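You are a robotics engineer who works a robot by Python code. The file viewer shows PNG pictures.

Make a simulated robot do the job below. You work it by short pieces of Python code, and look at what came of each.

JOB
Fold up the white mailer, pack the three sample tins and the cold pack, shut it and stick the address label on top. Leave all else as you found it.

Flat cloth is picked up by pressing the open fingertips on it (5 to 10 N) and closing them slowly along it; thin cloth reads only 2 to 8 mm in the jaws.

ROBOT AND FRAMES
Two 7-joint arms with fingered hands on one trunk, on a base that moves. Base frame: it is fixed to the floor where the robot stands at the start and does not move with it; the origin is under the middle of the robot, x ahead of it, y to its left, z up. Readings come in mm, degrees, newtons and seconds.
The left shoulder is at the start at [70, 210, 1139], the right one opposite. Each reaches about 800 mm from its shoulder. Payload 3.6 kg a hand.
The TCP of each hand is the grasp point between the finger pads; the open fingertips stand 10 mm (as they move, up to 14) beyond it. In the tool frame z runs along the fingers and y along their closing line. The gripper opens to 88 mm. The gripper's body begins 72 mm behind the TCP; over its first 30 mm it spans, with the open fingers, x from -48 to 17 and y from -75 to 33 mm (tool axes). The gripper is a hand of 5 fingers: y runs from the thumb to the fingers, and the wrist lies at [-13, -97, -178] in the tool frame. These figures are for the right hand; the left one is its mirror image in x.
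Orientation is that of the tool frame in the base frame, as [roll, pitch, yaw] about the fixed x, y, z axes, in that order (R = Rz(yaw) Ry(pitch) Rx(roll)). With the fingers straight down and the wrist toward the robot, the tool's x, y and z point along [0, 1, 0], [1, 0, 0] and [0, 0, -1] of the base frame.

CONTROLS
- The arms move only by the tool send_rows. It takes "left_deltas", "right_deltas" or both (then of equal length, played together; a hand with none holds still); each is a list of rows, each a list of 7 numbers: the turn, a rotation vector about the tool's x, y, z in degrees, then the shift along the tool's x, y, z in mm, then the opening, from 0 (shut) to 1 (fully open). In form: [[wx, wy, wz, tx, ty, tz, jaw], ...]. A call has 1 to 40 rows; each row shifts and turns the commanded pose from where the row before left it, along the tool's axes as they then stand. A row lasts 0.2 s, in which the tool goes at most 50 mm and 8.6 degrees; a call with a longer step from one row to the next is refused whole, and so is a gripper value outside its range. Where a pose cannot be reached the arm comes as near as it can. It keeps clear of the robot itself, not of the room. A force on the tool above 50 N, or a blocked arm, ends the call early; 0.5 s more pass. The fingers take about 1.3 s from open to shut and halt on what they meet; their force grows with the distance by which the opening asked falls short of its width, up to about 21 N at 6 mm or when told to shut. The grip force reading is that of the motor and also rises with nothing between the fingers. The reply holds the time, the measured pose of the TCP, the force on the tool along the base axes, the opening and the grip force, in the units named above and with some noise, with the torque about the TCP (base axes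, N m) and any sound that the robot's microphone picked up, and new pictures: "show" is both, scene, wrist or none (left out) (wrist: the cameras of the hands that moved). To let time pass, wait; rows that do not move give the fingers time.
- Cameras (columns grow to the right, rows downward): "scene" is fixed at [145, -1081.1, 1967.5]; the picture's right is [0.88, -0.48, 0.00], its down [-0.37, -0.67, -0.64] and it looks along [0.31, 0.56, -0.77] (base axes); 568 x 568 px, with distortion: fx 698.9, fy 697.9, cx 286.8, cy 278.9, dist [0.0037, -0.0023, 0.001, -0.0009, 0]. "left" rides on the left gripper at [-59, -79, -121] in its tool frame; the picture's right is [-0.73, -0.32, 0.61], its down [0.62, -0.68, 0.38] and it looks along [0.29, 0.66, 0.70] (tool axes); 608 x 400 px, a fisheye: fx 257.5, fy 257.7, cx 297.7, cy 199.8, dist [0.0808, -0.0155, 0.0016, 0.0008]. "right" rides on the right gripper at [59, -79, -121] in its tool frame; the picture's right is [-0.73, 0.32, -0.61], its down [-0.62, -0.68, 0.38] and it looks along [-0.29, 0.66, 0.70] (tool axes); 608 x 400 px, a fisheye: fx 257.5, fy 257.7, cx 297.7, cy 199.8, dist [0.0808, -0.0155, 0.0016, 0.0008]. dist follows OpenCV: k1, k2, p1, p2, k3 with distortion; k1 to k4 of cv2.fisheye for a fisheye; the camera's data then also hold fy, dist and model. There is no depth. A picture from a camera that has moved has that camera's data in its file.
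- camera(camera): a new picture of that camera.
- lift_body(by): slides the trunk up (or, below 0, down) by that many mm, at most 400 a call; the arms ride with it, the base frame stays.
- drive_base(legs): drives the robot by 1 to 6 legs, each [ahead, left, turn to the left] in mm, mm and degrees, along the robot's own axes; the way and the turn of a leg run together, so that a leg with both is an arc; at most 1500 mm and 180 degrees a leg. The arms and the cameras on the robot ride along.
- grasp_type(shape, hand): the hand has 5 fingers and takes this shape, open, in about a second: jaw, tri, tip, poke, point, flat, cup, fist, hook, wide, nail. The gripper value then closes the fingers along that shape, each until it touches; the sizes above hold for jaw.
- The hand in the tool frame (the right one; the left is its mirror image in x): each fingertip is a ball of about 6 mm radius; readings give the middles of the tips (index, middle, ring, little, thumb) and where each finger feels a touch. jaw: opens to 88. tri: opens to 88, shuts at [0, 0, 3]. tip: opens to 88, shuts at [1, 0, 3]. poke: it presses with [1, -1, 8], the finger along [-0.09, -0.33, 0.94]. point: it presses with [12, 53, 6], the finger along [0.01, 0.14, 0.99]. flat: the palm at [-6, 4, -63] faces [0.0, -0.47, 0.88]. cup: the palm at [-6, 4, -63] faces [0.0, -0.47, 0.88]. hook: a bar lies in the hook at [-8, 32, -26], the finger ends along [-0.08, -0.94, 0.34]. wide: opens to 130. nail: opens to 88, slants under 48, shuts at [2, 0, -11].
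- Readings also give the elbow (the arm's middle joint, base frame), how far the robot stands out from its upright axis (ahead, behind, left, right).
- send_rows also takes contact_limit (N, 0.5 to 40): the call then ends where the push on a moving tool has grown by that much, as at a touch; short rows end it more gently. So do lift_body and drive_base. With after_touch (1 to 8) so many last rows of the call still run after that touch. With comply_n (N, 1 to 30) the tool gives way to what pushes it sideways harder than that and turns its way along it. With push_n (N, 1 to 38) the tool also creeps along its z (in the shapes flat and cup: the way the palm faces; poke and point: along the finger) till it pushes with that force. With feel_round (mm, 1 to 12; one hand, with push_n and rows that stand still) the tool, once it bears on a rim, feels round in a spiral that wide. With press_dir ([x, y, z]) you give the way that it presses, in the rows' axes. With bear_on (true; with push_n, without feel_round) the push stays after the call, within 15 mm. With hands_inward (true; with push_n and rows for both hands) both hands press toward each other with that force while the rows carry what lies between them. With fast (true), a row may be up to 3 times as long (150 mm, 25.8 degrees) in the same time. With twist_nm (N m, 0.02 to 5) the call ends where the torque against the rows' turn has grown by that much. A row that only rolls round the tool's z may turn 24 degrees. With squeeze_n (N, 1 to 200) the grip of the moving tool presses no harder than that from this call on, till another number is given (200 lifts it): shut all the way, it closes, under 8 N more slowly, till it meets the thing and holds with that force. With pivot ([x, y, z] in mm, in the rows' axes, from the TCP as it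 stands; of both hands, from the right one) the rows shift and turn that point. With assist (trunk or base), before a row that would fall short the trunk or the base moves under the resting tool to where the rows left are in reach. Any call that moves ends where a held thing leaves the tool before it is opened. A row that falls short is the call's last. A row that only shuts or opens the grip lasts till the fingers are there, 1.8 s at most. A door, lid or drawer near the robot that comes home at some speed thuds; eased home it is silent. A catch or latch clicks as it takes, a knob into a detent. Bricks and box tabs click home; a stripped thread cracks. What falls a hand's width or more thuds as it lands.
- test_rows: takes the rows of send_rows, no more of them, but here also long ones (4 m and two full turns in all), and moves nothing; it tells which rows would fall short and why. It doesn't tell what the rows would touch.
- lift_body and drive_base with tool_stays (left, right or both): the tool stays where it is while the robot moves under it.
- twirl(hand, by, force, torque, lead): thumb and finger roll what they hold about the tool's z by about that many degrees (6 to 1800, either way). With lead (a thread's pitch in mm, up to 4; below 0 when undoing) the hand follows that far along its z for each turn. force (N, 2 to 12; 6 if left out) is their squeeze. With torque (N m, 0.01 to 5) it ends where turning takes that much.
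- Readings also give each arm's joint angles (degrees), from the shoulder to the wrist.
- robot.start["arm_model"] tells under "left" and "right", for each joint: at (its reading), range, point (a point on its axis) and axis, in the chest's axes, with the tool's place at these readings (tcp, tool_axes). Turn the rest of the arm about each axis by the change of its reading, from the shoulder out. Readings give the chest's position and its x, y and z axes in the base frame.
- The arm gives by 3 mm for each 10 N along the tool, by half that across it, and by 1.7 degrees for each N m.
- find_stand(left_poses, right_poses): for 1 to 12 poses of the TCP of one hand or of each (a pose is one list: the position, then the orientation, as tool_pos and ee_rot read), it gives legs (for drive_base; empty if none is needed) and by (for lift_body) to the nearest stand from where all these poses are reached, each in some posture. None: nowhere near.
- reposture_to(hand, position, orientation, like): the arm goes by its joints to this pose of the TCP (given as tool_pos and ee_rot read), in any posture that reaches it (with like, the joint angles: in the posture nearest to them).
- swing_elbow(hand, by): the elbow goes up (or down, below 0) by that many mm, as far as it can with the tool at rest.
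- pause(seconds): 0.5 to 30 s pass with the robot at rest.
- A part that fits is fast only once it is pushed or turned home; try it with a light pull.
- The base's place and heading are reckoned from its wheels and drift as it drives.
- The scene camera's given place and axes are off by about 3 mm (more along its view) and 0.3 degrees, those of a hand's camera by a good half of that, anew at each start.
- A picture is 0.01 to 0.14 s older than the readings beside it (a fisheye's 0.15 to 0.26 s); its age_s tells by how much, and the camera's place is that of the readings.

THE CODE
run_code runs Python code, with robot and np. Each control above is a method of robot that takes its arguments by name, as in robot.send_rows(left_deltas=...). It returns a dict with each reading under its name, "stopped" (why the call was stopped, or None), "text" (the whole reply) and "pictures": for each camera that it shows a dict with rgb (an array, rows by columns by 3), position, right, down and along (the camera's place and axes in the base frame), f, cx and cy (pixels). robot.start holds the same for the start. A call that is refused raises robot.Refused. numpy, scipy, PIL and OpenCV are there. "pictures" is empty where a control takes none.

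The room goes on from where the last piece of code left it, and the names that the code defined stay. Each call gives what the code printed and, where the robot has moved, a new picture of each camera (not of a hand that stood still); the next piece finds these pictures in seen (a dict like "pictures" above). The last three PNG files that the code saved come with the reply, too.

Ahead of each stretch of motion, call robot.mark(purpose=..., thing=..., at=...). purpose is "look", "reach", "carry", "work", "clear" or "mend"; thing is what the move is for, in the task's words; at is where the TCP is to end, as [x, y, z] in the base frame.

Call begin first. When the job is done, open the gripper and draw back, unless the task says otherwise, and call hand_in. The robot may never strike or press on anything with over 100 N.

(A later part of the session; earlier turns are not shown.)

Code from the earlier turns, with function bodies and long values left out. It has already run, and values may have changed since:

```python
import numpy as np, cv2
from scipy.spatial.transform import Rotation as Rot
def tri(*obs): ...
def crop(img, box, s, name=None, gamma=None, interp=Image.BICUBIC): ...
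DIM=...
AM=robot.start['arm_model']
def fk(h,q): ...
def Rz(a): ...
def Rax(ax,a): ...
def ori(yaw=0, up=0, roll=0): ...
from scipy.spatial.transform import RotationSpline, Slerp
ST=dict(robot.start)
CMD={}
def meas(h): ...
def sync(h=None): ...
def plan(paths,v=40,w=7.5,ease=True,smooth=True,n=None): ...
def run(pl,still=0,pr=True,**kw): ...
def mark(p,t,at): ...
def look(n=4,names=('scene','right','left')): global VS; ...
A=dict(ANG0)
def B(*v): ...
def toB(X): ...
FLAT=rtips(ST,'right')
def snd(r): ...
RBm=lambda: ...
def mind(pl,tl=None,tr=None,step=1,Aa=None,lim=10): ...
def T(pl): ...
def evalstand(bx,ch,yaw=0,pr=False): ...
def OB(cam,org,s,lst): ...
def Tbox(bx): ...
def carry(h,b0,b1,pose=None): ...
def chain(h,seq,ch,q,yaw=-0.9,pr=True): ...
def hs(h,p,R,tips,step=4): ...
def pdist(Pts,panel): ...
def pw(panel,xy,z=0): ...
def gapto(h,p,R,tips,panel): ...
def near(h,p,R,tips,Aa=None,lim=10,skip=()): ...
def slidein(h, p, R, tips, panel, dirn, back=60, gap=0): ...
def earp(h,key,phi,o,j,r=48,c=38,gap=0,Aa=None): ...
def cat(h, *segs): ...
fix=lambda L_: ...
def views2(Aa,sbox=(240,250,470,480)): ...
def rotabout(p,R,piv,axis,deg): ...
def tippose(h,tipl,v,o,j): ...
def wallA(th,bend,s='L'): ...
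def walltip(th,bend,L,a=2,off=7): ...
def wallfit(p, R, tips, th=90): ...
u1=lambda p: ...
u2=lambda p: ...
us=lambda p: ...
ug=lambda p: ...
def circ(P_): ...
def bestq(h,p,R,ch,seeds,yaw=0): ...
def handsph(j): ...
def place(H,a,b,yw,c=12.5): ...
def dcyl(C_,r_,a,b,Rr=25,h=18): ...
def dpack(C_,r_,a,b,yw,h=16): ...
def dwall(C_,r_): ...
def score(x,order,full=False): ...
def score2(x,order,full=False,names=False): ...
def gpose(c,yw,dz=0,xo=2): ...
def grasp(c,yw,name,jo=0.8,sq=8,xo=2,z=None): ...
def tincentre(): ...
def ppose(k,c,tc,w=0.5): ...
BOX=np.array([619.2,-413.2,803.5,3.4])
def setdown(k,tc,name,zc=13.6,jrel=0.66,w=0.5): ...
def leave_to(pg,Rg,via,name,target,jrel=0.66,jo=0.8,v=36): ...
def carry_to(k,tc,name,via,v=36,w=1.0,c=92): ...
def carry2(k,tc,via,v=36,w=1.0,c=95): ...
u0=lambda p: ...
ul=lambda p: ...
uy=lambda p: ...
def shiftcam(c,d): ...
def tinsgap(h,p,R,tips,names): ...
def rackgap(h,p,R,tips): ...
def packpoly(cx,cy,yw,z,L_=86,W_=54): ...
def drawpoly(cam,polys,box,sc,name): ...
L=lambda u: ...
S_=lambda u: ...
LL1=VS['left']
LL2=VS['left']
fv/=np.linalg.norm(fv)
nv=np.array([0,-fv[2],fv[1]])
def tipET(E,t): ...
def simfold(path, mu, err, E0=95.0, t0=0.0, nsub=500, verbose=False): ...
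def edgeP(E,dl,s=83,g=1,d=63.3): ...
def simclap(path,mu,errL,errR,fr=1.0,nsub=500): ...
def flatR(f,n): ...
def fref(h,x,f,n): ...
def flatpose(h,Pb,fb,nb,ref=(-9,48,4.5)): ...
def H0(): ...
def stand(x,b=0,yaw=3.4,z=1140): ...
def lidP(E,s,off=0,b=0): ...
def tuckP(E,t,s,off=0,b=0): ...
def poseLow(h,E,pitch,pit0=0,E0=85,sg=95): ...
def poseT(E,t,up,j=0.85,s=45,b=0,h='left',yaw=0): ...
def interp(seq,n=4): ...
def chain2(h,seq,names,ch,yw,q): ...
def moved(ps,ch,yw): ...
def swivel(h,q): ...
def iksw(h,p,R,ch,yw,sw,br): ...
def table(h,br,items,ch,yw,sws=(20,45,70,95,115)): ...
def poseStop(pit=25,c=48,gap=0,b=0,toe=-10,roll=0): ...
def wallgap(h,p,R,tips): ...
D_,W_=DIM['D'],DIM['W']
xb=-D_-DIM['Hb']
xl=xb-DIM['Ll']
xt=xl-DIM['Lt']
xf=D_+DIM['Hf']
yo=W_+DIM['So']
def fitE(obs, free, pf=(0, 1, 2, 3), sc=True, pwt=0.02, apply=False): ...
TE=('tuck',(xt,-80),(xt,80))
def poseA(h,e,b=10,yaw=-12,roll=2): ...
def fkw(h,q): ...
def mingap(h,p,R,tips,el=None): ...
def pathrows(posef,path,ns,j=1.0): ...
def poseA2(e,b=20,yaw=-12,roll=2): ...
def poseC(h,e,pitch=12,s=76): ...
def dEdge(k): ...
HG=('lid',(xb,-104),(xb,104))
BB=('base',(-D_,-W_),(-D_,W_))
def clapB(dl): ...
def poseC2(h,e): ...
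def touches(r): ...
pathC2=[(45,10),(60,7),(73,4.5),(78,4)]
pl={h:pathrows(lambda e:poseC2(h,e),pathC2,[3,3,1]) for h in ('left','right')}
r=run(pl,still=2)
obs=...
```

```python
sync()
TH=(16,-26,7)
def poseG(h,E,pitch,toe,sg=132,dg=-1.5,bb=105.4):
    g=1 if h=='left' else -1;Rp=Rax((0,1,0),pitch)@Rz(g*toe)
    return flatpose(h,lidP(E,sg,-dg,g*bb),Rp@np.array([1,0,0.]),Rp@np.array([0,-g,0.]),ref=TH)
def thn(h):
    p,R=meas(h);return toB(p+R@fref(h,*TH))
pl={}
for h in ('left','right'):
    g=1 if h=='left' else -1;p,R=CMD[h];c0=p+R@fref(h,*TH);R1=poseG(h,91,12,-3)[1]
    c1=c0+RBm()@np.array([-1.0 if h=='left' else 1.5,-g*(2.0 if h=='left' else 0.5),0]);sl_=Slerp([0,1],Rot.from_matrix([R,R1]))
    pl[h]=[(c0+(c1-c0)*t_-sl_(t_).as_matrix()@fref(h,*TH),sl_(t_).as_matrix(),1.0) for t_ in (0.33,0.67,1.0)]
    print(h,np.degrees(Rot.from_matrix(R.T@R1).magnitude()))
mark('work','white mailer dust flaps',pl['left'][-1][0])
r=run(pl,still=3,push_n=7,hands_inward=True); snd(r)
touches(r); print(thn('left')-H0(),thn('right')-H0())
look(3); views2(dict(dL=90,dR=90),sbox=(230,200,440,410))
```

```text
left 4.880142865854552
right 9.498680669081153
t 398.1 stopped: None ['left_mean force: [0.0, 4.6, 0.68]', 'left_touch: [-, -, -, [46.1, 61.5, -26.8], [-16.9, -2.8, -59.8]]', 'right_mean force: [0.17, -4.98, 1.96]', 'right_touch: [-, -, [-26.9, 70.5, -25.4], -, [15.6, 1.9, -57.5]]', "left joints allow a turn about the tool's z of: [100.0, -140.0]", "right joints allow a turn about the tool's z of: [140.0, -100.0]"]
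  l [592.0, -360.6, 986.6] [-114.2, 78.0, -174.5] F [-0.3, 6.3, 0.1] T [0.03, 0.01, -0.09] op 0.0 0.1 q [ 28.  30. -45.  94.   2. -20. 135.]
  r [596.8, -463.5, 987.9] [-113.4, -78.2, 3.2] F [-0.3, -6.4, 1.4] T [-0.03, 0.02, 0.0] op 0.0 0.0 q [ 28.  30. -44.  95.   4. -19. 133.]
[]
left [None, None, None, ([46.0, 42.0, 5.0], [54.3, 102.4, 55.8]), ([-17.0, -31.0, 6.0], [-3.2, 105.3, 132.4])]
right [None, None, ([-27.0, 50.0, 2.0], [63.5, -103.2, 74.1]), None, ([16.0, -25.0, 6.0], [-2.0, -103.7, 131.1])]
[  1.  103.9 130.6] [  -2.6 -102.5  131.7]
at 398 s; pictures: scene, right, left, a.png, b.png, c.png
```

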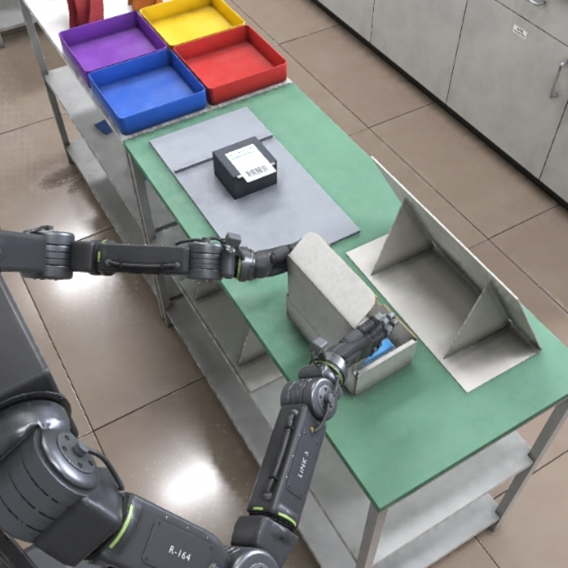

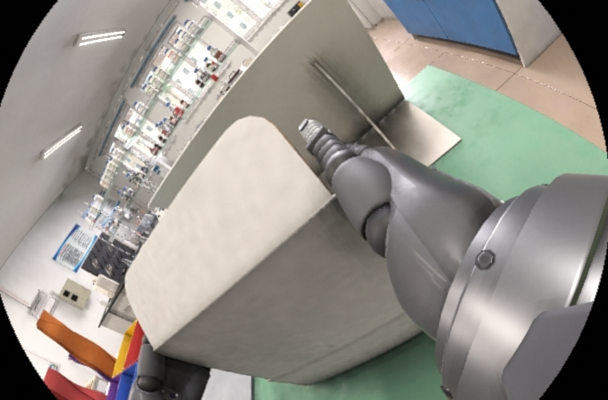

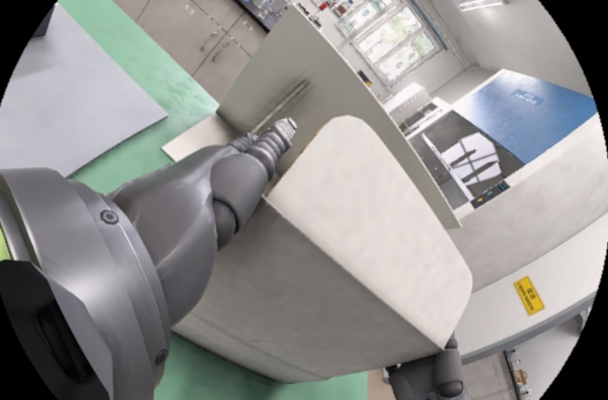

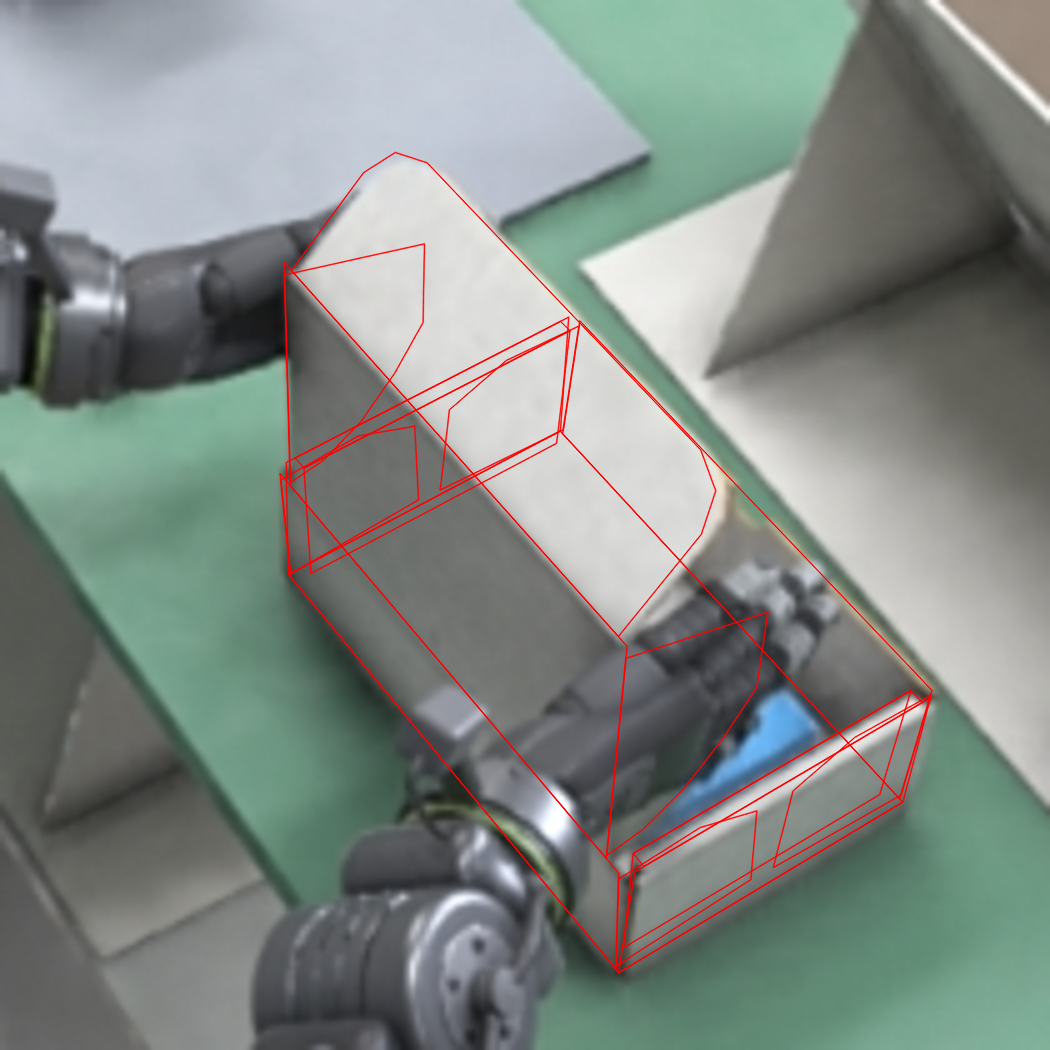

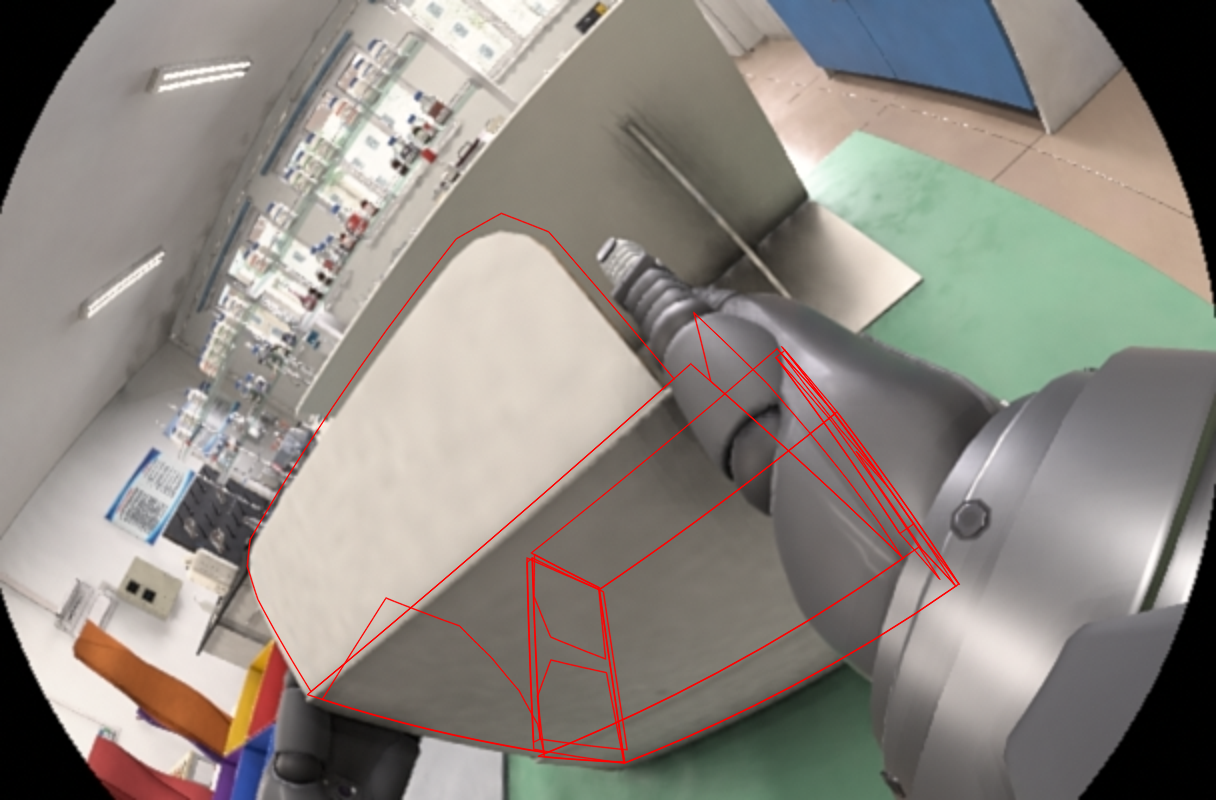

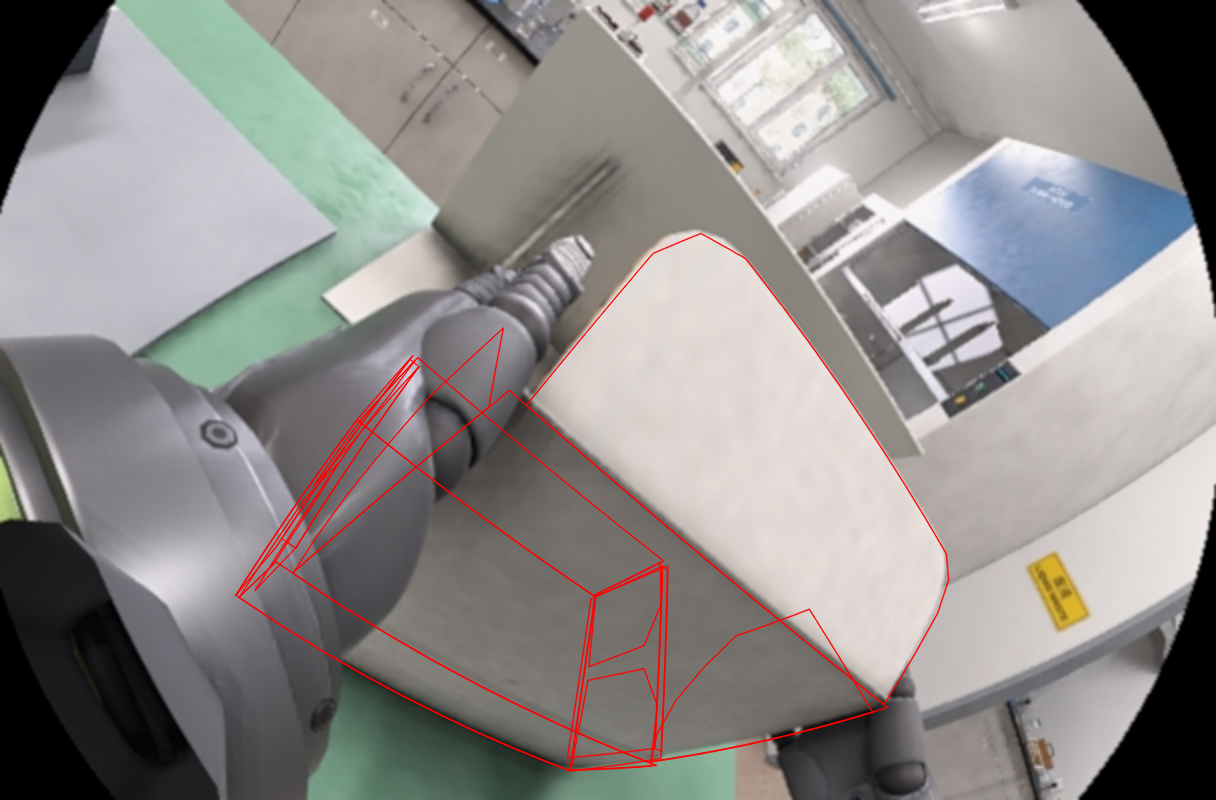

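```python
BOX[:3]=B(-0.3,0.8,0); BOX[3]=4.4; A.update(dL=92,dR=91,lid=3)
sync(); piv=B(H0()); axb=RBm()[:,1]
def rotH(p,R,deg): Rr=Rax(axb,deg); return piv+Rr@(p-piv),Rr@R
angs=[2,6,11,16,21,26,30,33]
pl={h:[(*rotH(*CMD[h],a_),1.0) for a_ in angs] for h in ('left','right')}
print([wallgap(h,*pl[h][-1][:2],FLAT) for h in pl]); assert T(pl)
mark('work','white mailer lid',pl['left'][-1][0])
r=run(pl,still=2,push_n=7,hands_inward=True); snd(r)
touches(r); print(thn('left')-H0(),thn('right')-H0())
look(3); views2(dict(lid=94-58),sbox=(250,220,440,410))
```

```text
['t2 8', 't2 10']
test 8 rows: every row is in reach
left fingertips at the last pose, as now bent (base frame): [[697.0, -302.0, 920.0], [690.0, -304.0, 899.0], [671.0, -305.0, 892.0], [644.0, -306.0, 893.0], [687.0, -299.0, 963.0]]
right fingertips at the last pose, as now bent (base frame): [[709.0, -501.0, 922.0], [704.0, -505.0, 902.0], [686.0, -507.0, 895.0], [658.0, -516.0, 895.0], [702.0, -509.0, 965.0]]
t 400.8 stopped: None ['left_mean force: [0.58, 6.16, 2.18]', 'left_touch: [-, -, -, [46.3, 59.4, -25.9], [-12.9, -3.7, -61.1]]', 'right_mean force: [0.52, -5.79, 1.83]', 'right_touch: [-, -, -, [-47.3, 60.6, -26.8], [17.2, -1.0, -58.9]]', "left joints allow a turn about the tool's z of: [100.0, -70.0]", "right joints allow a turn about the tool's z of: [70.0, -100.0]"]
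  l [649.3, -357.6, 960.0] [-114.9, 45.3, -174.9] F [-1.0, 6.6, 2.0] T [0.01, 0.03, -0.07] op 0.0 0.0 q [ 55.  29. -65.  75.  54. -36. 122.]
  r [655.1, -458.3, 960.9] [-114.3, -45.2, 3.8] F [-0.1, -6.5, 1.9] T [-0.04, 0.01, 0.08] op 0.0 0.2 q [ 56.  30. -65.  76.  56. -36. 120.]
[]
left [None, None, None, ([46.0, 40.0, 6.0], [75.3, 98.2, 20.5]), ([-13.0, -32.0, 5.0], [65.6, 103.5, 113.3])]
right [None, None, None, ([-47.0, 41.0, 5.0], [73.5, -100.4, 19.9]), ([17.0, -29.0, 6.0], [69.6, -104.3, 114.5])]
[ 72.  101.4 111.3] [  70.6 -102.9  111.8]
at 401 s; pictures: scene, right, left, a.png, b.png, c.png
```

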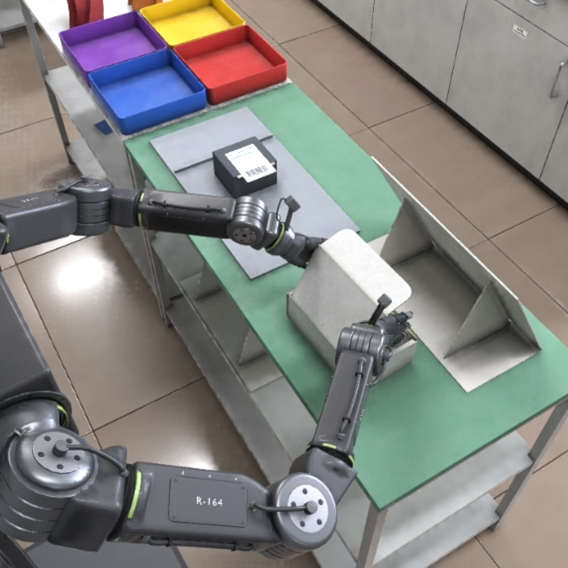

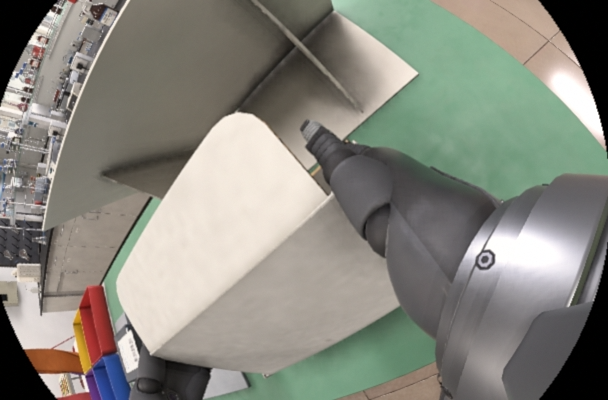

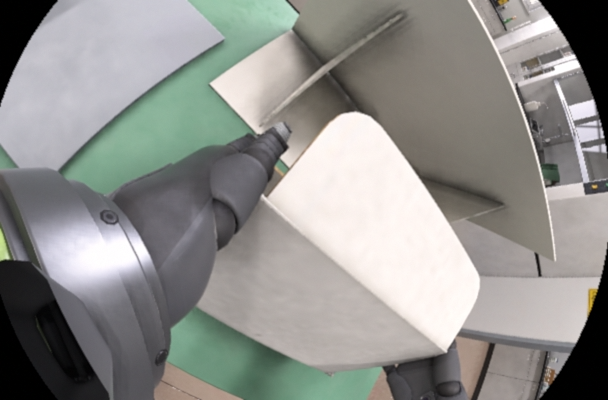

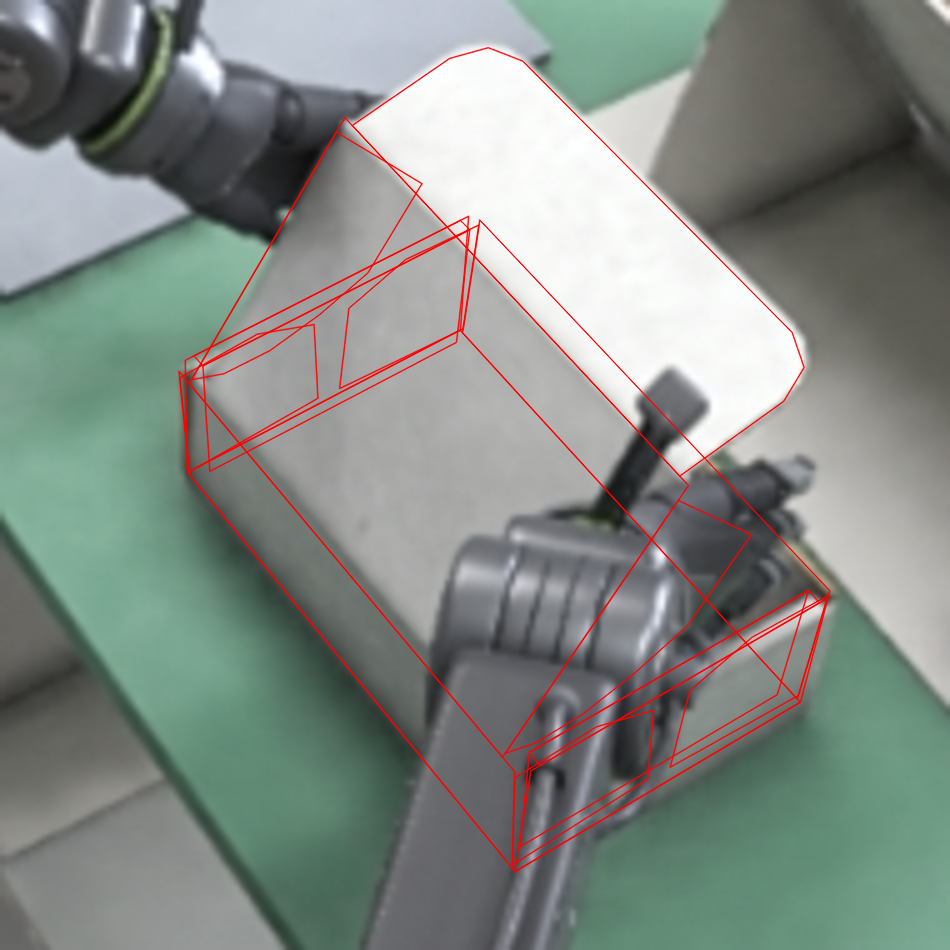

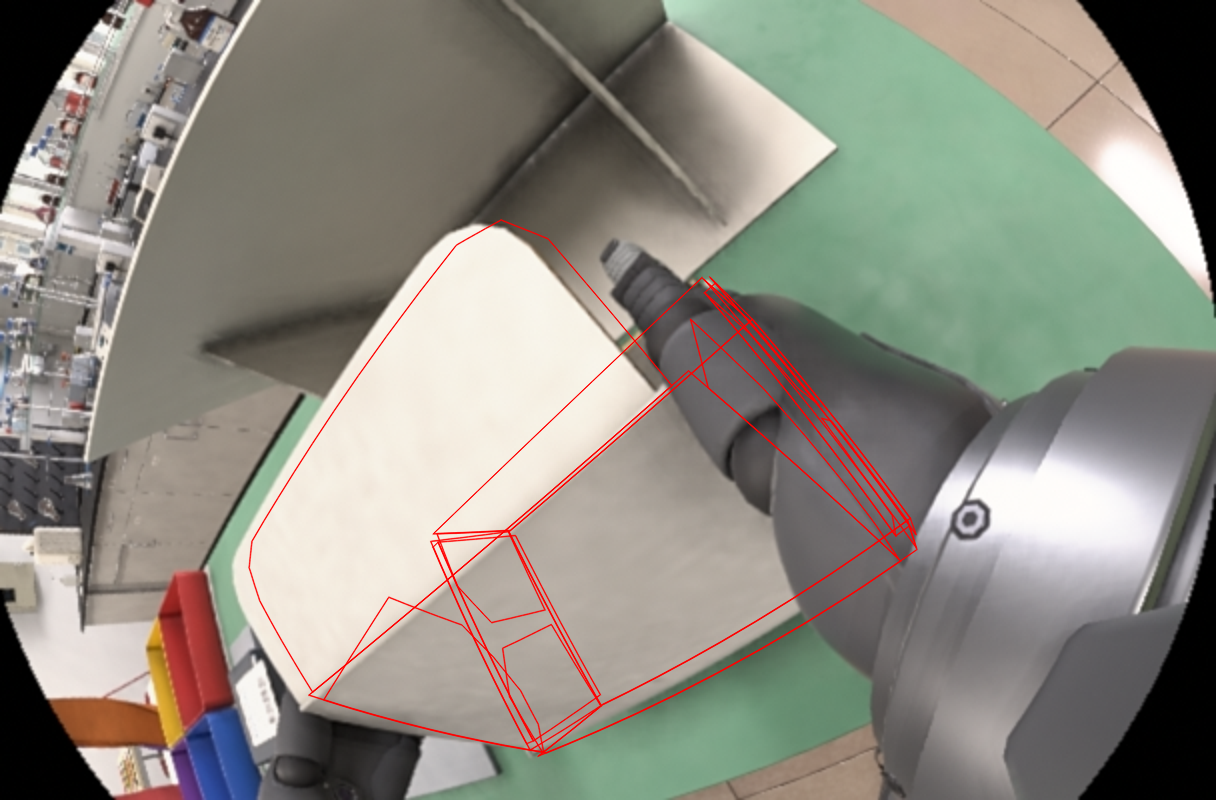

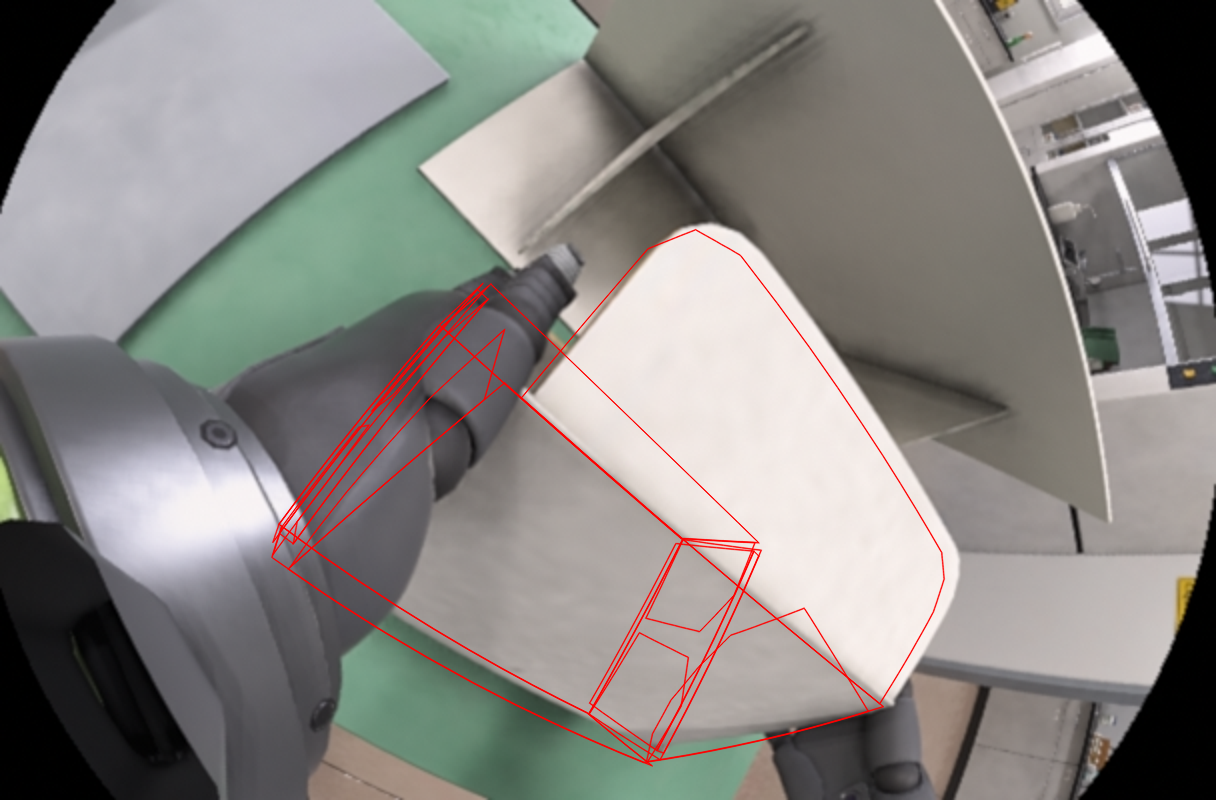

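```python
sync(); A.update(lid=36,tuck=42,dL=88,dR=88)
G0={h:(CMD[h][0]+CMD[h][1]@fref(h,15,-30,6),CMD[h][1].copy()) for h in ('left','right')}
def poseD(h,dE,dp,dt):
    g=1 if h=='left' else -1;c0,R0=G0[h];c1=piv+Rax(axb,dE)@(c0-piv)
    ax=RBm()@Rax((0,1,0),45)@np.array([0,0,1.]);R1=Rax(axb,dp)@Rax(ax,g*dt)@R0
    return c1-R1@fref(h,15,-30,6),R1
st_=[(1.5,1,3),(3,1.5,10),(4.5,1.5,17),(7.5,1.5,22),(12,2,24),(16.5,2,24),(21,3,24),(24,3,24),(25.5,3,24)]
pl={h:[(*poseD(h,*e),1.0) for e in st_] for h in ('left','right')}
for i,e in enumerate(st_): print(e,[wallgap(h,*pl[h][i][:2],FLAT) for h in pl],near('left',*pl['left'][i][:2],FLAT,dict(lid=36+e[0]),lim=2),rackgap('right',*pl['right'][i][:2],FLAT))
print(T(pl))
```

```text
(1.5, 1, 3) ['t2 7', 't2 8'] ['lid-th -9', 'tuck-th -4', 'dL-th -7'] t0 105
(3, 1.5, 10) ['t2 7', 't2 7'] ['lid-th -9', 'tuck-th -4', 'dL-th -7'] t0 100
(4.5, 1.5, 17) ['t3 11', 't3 12'] ['lid-th -9', 'tuck-th -4', 'dL-th -7'] t0 97
(7.5, 1.5, 22) ['t3 13', 't3 14'] ['lid-th -8', 'tuck-th -4', 'dL-th -7'] t0 91
(12, 2, 24) ['t3 12', 't3 13'] ['lid-th -8', 'tuck-th -4', 'dL-th -7'] t0 83
(16.5, 2, 24) ['t3 11', 't3 12'] ['lid-th -8', 'tuck-th -4', 'dL-th -7'] t0 74
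(21, 3, 24) ['t3 11', 't3 12'] ['lid-th -8', 'tuck-th -4', 'dL-th -7'] t0 66
(24, 3, 24) ['t3 11', 't3 12'] ['lid-th -8', 'tuck-th -4', 'dL-th -7'] t0 61
(25.5, 3, 24) ['t3 11', 't3 12'] ['lid-th -9', 'tuck-th -4', 'dL-th -7'] t0 58
test 9 rows: every row is in reach
left fingertips at the last pose, as now bent (base frame): [[727.0, -264.0, 882.0], [719.0, -262.0, 863.0], [700.0, -266.0, 855.0], [673.0, -273.0, 859.0], [720.0, -277.0, 922.0]]
right fingertips at the last pose, as now bent (base frame): [[748.0, -534.0, 884.0], [740.0, -542.0, 866.0], [720.0, -541.0, 858.0], [692.0, -536.0, 861.0], [740.0, -527.0, 927.0]]
True
at 401 s; pictures: scene
```

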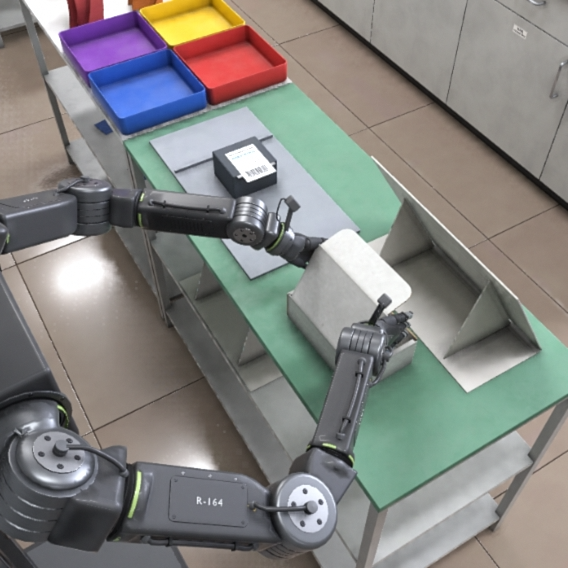

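```python
mark('work','white mailer lid',pl['left'][-1][0])
r=run(pl,still=2,push_n=6,hands_inward=True); snd(r)
touches(r); print(thn('left')-H0(),thn('right')-H0())
look(3); views2(dict(lid=94-33),sbox=(260,230,450,420))
```

```text
t 404.1 stopped: None ['left_mean force: [0.05, 6.64, 1.86]', 'left_touch: [-, -, -, -, [-14.9, -3.6, -61.2]]', 'right_mean force: [1.24, -5.7, 1.68]', 'right_touch: [-, -, -, -, [16.1, -0.3, -60.8]]', "left joints allow a turn about the tool's z of: [60.0, -40.0]", "right joints allow a turn about the tool's z of: [40.0, -60.0]"]
  l [700.4, -338.2, 904.2] [-138.7, 42.0, -175.2] F [0.5, 5.3, 1.9] T [-0.16, 0.05, -0.13] op 0.0 0.0 q [ 59.  14. -67.  54.  31. -48. 136.]
  r [709.7, -470.2, 905.8] [-137.8, -42.2, 3.7] F [0.5, -4.8, 1.0] T [0.16, 0.06, 0.11] op 0.0 0.0 q [ 59.  15. -67.  55.  32. -48. 136.]
[]
left [None, None, None, None, ([-15.0, -32.0, 5.0], [108.8, 102.7, 73.8])]
right [None, None, None, None, ([16.0, -29.0, 4.0], [110.5, -107.5, 73.8])]
[113.8 103.   69.8] [ 113.  -105.5   70.9]
at 404 s; pictures: scene, right, left, a.png, b.png, c.png
```

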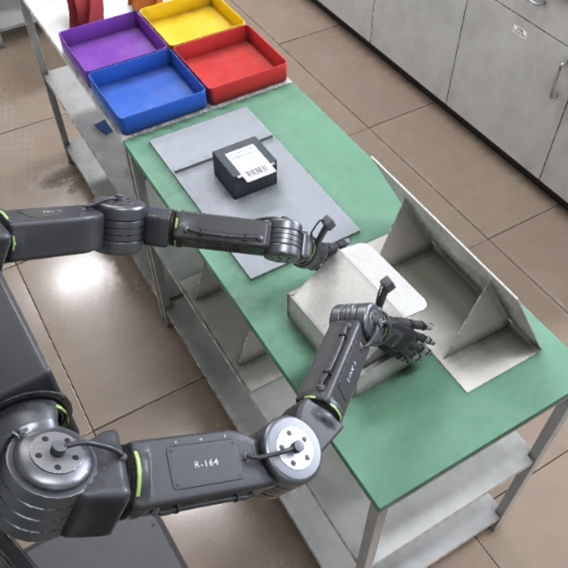

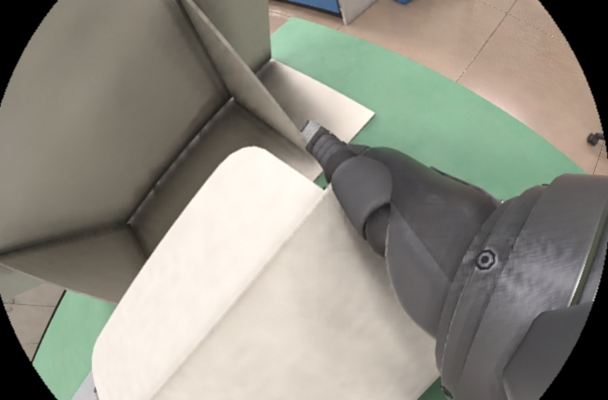

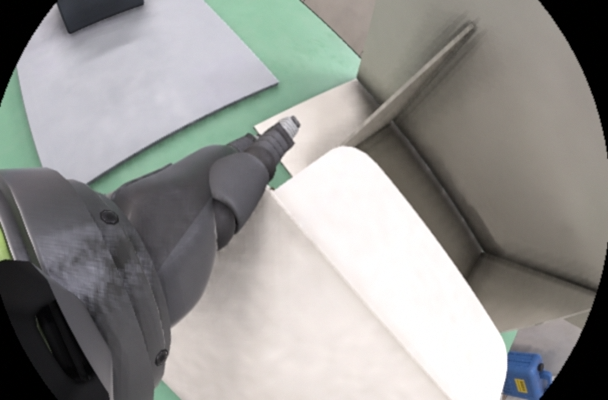

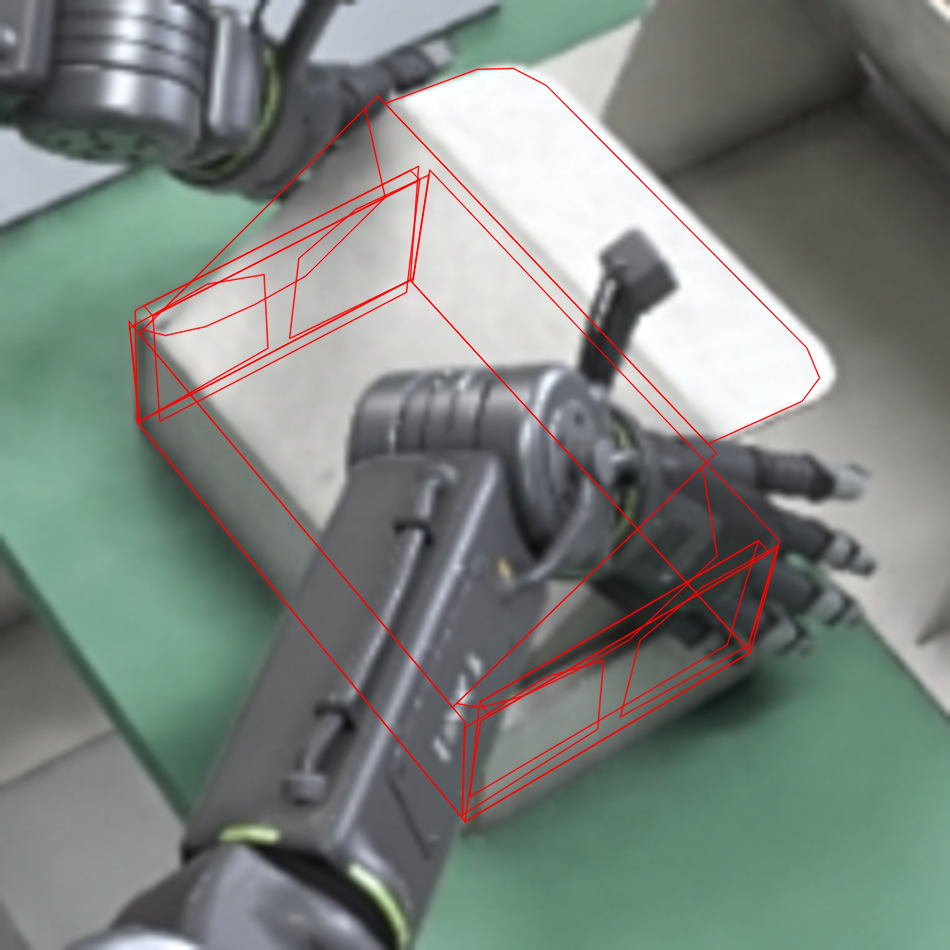

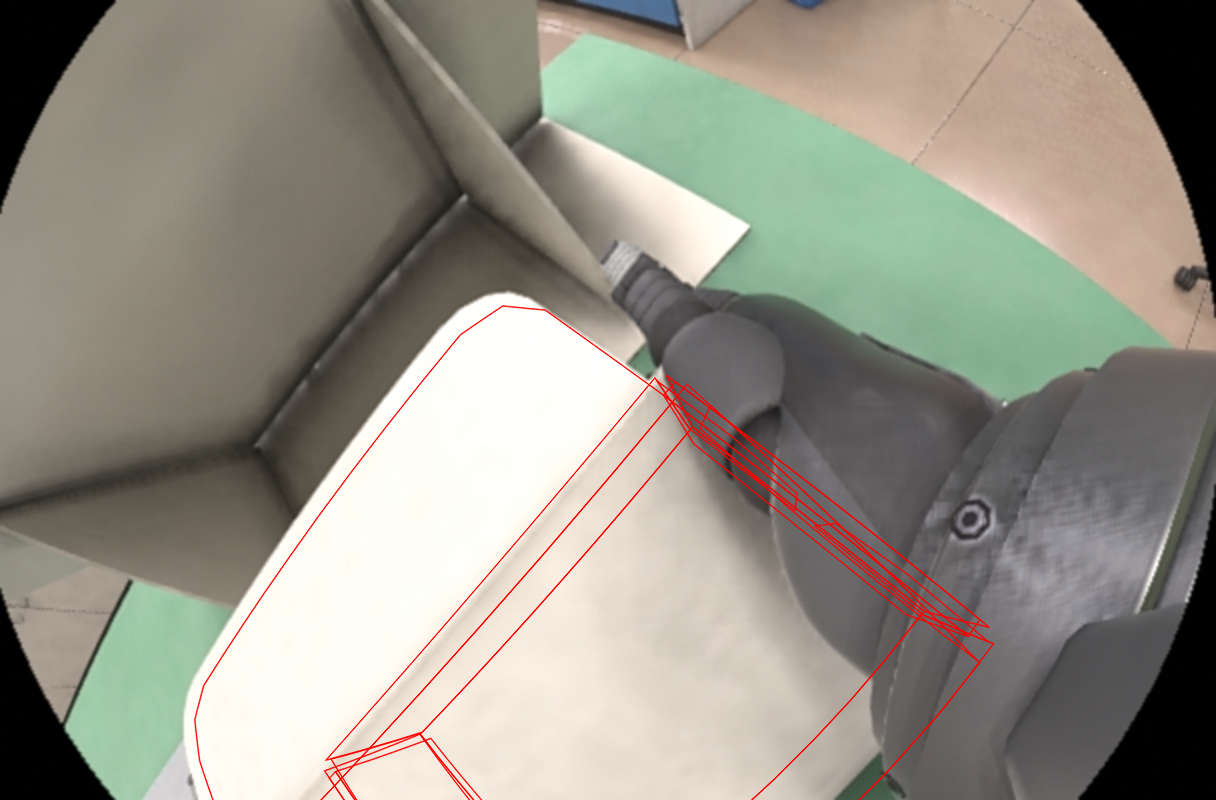

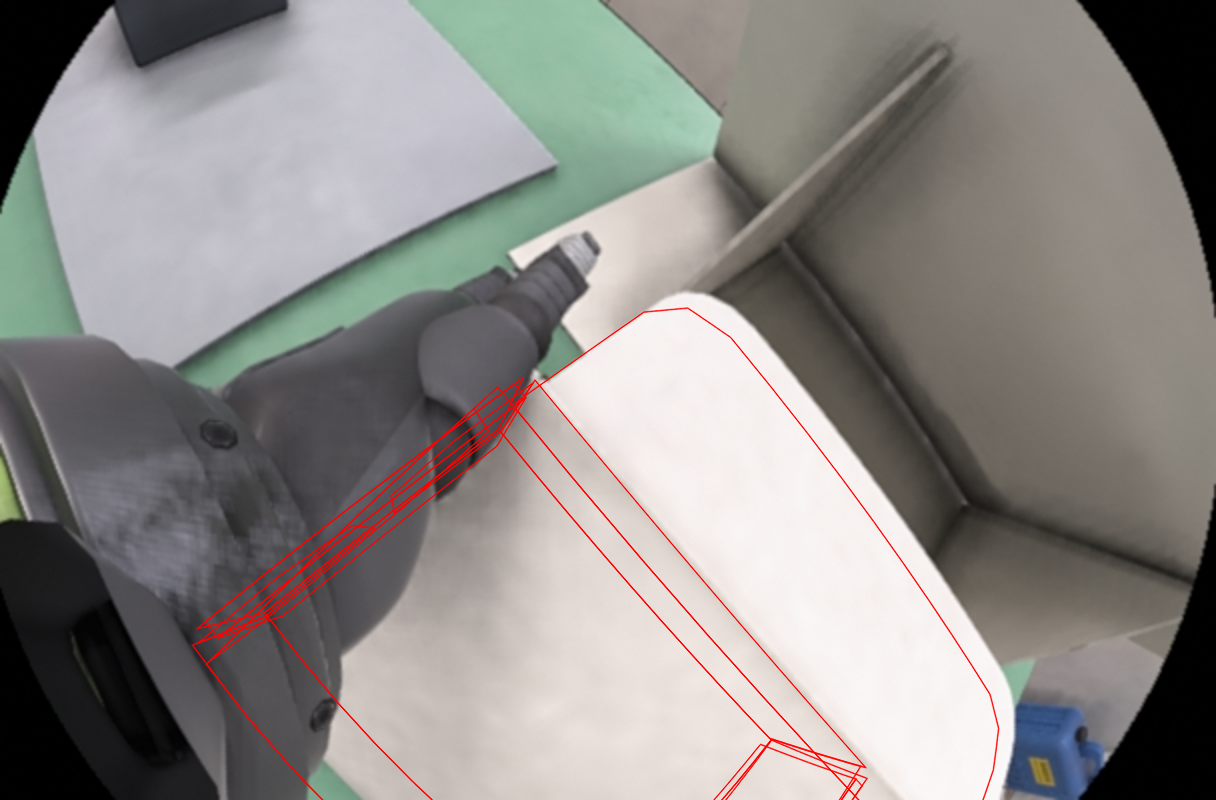

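```python
print('label far-side corner',tri((LL1,(381.5,299.3)),(LL2,(358,269))),'near corner',tri((LL1,(543,131)),(LL2,(545,69))))
T_,P_=fk('right',np.array(AM['right']['at'],float)); print([round(np.linalg.norm(P_[i]-P_[j]),1) for i,j in ((1,3),(3,5),(5,6))],np.round(P_[1]))
def upR(yaw,phi=0,lyaw=0):
    # palm-up pinch: label runs along its own +y; closing line tilted phi about the label's x; hand yawed about the closing line
    z=np.array([np.cos(np.radians(yaw)),np.sin(np.radians(yaw)),0]);y=np.array([0,0,-1.]);return Rz(lyaw)@Rax((1,0,0),-phi)@np.c_[np.cross(y,z),y,z]
def poseStopL(pit=25,c=48,gap=0,b=0,yaw=-35,roll=60):
    Rp=Rz(yaw)@Rax((0,1,0),pit)@Rax((1,0,0),roll)
    return flatpose('left',(-DIM['D']-c*np.cos(np.radians(A['B']))-7-gap,b,c),Rp@np.array([1,0,0.]),Rp@np.array([0,-1,0.]),ref=(-8.7,70.4,0.6))
for x,y,z in [(110,-200,1235),(110,-150,1170),(150,-180,1200)]:
    ch=np.array([x,y,z],float);print('stand',ch,'right')
    table('right',-1,[('T0',poseT(48,38,35,h='right',s=48)),('T1',poseT(25,97,-5,h='right')),('pick60',(np.array([683,33,882.]),upR(60))),('pick75',(np.array([683,33,882.]),upR(75))),('put60',(B(-5,-50,92),upR(60,22,4))),('put75',(B(-5,-50,92),upR(75,22,4)))],ch,0,sws=(20,45,70,95))
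    print('left');table('left',-1,[('stop',poseStopL()),('press',flatpose('left',(-5,10,75),Rz(-55)@Rax((0,1,0),15)@np.array([1,0,0.]),(0,0,-1),ref=(-9,62,7)))],ch,0,sws=(20,45,70,95))
```

```text
label far-side corner (array([717. ,  25.1, 884.6]), [0.4, 0.4]) near corner (array([641.3,  22. , 881.3]), [0.1, 0.1])
[np.float64(308.2), np.float64(292.7), np.float64(55.0)] [  69. -210.    0.]
stand [ 110. -200. 1235.] right
Traceback (most recent call last):
  File "code203", line 10, in iksw
    q0=np.array([15+sw*0.7,25,-25-sw*0.7,90,40,40*br,40.]);s=least_squares(f,q0,max_nfev=40,xtol=1e-4,ftol=1e-4);q=s.x.copy()
                                                             ~~~~~~~~~~~~~^^^^^^^^^^^^^^^^^^^^^^^^^^^^^^^^^^^^^^
  File "code203", line 9, in f
    T_,_=fk(h,q);return np.r_[T_[:3,3]-pc,np.degrees(Rot.from_matrix(T_[:3,:3].T@Rc).as_rotvec())*3,(swivel(h,q)-sw)*2]
         ~~^^^^^
  File "code6", line 13, in fk
    pts.append((T@np.r_[m['point'][i],1])[:3]); T=T@hinge(m['point'][i],np.array(m['axis'][i])/np.linalg.norm(m['axis'][i]),q[i]-m['at'][i])
                                                    ~~~~~^^^^^^^^^^^^^^^^^^^^^^^^^^^^^^^^^^^^^^^^^^^^^^^^^^^^^^^^^^^^^^^^^^^^^^^^^^^^^^^^^^^
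  File "code5", line 7, in hinge
    R=Rot.from_rotvec(np.array(axis,float)*np.radians(deg)).as_matrix();p=np.array(p,float);return T_(R,p-R@p)
                                                                                                   ~~^^^^^^^^^
TypeError: 'numpy.ndarray' object is not callable
at 404 s; pictures: none, as the robot has not moved
```

```python
def T_(R=np.eye(3),p=(0,0,0)):
    M=np.eye(4);M[:3,:3]=R;M[:3,3]=p;return M
for x,y,z in [(110,-200,1235),(110,-150,1170),(150,-180,1200)]:
    ch=np.array([x,y,z],float);print('stand',ch,'right')
    table('right',-1,[('T0',poseT(48,38,35,h='right',s=48)),('T1',poseT(25,97,-5,h='right')),('pick60',(np.array([683,33,882.]),upR(60))),('pick75',(np.array([683,33,882.]),upR(75))),('put60',(B(-5,-50,92),upR(60,22,4))),('put75',(B(-5,-50,92),upR(75,22,4)))],ch,0,sws=(20,45,70,95))
    print('left');table('left',-1,[('stop',poseStopL()),('press',flatpose('left',(-5,10,75),Rz(-55)@Rax((0,1,0),15)@np.array([1,0,0.]),(0,0,-1),ref=(-9,62,7)))],ch,0,sws=(20,45,70,95))
```

```text
stand [ 110. -200. 1235.] right
  T0     |  27 (   3 -48   16) |  27 (  -4 -48   45) |  27 ( -11 -51   73) |  25 ( -14 -56  100)
  T1     |  -5 (  15 -86   11) |   3 (  29 -78   29) |  13 (  40 -68   45) |  27 (  49 -54   60)
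  pick60  |   9 (  37 -38  155) |   2 (  47 -30  170) |  -2 (  55 -21 -174) |  15 (  57 -12 -152)
  pick75  |   7 (  61 -45  123) |  12 (  81 -37  127) |  14 ( 105 -28  126) |  13 ( 139 -21  115)
  put60  |  -8 (  48 -89  109) |   7 (  63 -74  120) |  25 (  77 -56  127) |  43 (  92 -38  129)
  put75  | -18 (  51 -99   98) |  -4 (  70 -85  106) |  13 (  88 -68  109) |  29 ( 108 -52  106)
left
  stop   |  19 (   3 -62   61) |  21 (   9 -60   82) |  25 (  14 -56  104) |  21 (  17 -51  126)
  press  |  22 (  18 -52   -1) |  30 (  22 -46   21) |  34 (  23 -39   45) |  30 (  18 -33   72)
stand [ 110. -150. 1170.] right
  T0     |  22 (  16 -59    7) |  22 (  13 -53   33) |  22 (   6 -49   62) |  22 (  -2 -49   91)
  T1     | -14 (  21 -95    6) |  -5 (  36 -86   23) |   9 (  49 -72   38) |  25 (  59 -56   51)
  pick60  |  11 (  35 -54  161) |  -4 (  44 -44  176) |   6 (  50 -32 -166) |  28 (  49 -20 -144)
  pick75  |  16 (  53 -59  136) |  25 (  69 -47  145) |  23 (  87 -34  149) |  28 ( 112 -20  144)
  put60  | -18 (  53 -99  110) |  -2 (  70 -83  119) |  17 (  85 -64  123) |  35 ( 103 -46  122)
  put75  | -27 (  55 -108   98) | -12 (  75 -93  105) |   5 (  94 -76  107) |  21 ( 114 -60  102)
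left
  stop   |  10 (   3 -71   63) |  12 (  13 -69   83) |  18 (  22 -63  102) |  14 (  29 -55  121)
  press  |  15 (  15 -60    6) |  23 (  23 -55   25) |  26 (  28 -47   45) |  24 (  30 -39   67)
stand [ 150. -180. 1200.] right
  T0     |  15 (   9 -55   12) |  15 (   2 -53   40) |  15 (  -6 -54   68) |  15 ( -11 -58   96)
  T1     | -14 (  17 -95   10) |  -5 (  31 -86   29) |   8 (  42 -73   46) |  23 (  49 -58   62)
  pick60  |   5 (  29 -49  167) |  -3 (  35 -41 -175) |  19 (  37 -31 -153) |  25 (  31 -22 -124)
  pick75  |  15 (  49 -54  140) |  21 (  63 -42  151) |  12 (  76 -29  160) |   9 (  93 -15  163)
  put60  | -16 (  51 -97  111) |   1 (  66 -80  122) |  20 (  78 -61  128) |  39 (  92 -41  131)
  put75  | -26 (  54 -107  101) | -10 (  73 -91  109) |   9 (  89 -72  112) |  27 ( 107 -54  109)
left
  stop   |  11 (  -1 -70   67) |  12 (   7 -69   88) |  15 (  15 -66  109) |  16 (  20 -60  130)
  press  |  21 (  13 -60    8) |  26 (  17 -55   29) |  32 (  20 -49   52) |  29 (  19 -43   77)
at 404 s; pictures: none, as the robot has not moved
```

```python
sync(); Rb=RBm(); A.update(lid=94-34,tuck=38)
def pdR(yaw,pit): Rp=Rz(yaw)@Rax((0,1,0),pit); return flatR(Rp@np.array([1,0,0.]),Rp@np.array([0,0,-1.]))
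pL,RL=CMD['left'];pR_,RR_=CMD['right']
e1={'left':[(pL+Rb@np.array([-k*0.2,k,k*0.2]),RL,1.0) for k in (2,5,10)],'right':[(pR_+Rb@np.array([-k*0.2,-k,k*0.2]),RR_,1.0) for k in (2,5,10)]}
keep=dict(CMD)
for h in e1: CMD[h]=e1[h][-1][:2]
RLe=pdR(-12,25);RRe=ori(8.8,35,0)
sL=Slerp([0,1],Rot.from_matrix([RL,RLe]));sR=Slerp([0,1],Rot.from_matrix([RR_,RRe]))
e2=plan({'left':[(pL+Rb@[-25,55,25],sL(0.15).as_matrix(),1.0),(np.array([590,-240,975.]),sL(0.65).as_matrix(),1.0),(np.array([520,-250,990.]),RLe,1.0)],
         'right':[(pR_+Rb@[-25,-55,25],sR(0.15).as_matrix(),1.0),(np.array([620,-605,1000.]),sR(0.65).as_matrix(),1.0),(np.array([552,-651,1055.]),RRe,1.0)]},v=36,w=7.5)
CMD.update(keep)
pl={h:e1[h]+e2[h] for h in e1}; print(len(pl['left']),T(pl))
for eL,eR in zip(pl['left'],pl['right']):
    print([near(h,e[0],e[1],FLAT,dict(lid=94-E_),lim=10) for h,e in (('left',eL),('right',eR)) for E_ in (52,)],rackgap('right',eR[0],eR[1],FLAT))
```

```text
test 19 rows: every row is in reach
left fingertips at the last pose, as now bent (base frame): [[596.0, -279.0, 1014.0], [608.0, -262.0, 1010.0], [605.0, -242.0, 1013.0], [588.0, -220.0, 1020.0], [556.0, -296.0, 1031.0]]
right fingertips at the last pose, as now bent (base frame): [[603.0, -629.0, 1116.0], [615.0, -646.0, 1120.0], [610.0, -667.0, 1120.0], [592.0, -688.0, 1116.0], [563.0, -611.0, 1115.0]]
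19 True
[['lid-palm -10', 'tuck-palm 1', 'dL-th -12'], ['lid-palm -7', 'tuck-palm 3', 'dR-th -12']] t0 58
[['lid-palm -7', 'tuck-palm 3', 'dL-th -11'], ['lid-palm -4', 'tuck-palm 6', 'dR-th -9']] t0 59
[['lid-palm -2', 'tuck-palm 7', 'dL-th -6'], ['lid-palm 1', 'tuck-palm 10', 'dR-th -4']] t0 60
[['lid-th 6', 'dL-th 2'], ['lid-th 6', 'dR-th 4']] t0 64
[[], []] t0 75
[[], []] t0 93
[[], []] t0 105
[[], []] t0 118
[[], []] t0 124
[[], []] t0 121
[[], []] t0 121
[[], []] t0 126
[[], []] t1 132
[[], []] t1 142
[[], []] t1 156
[[], []] t1 172
[[], []] t1 191
[[], []] t1 205
[[], []] t1 213
at 404 s; pictures: scene
```

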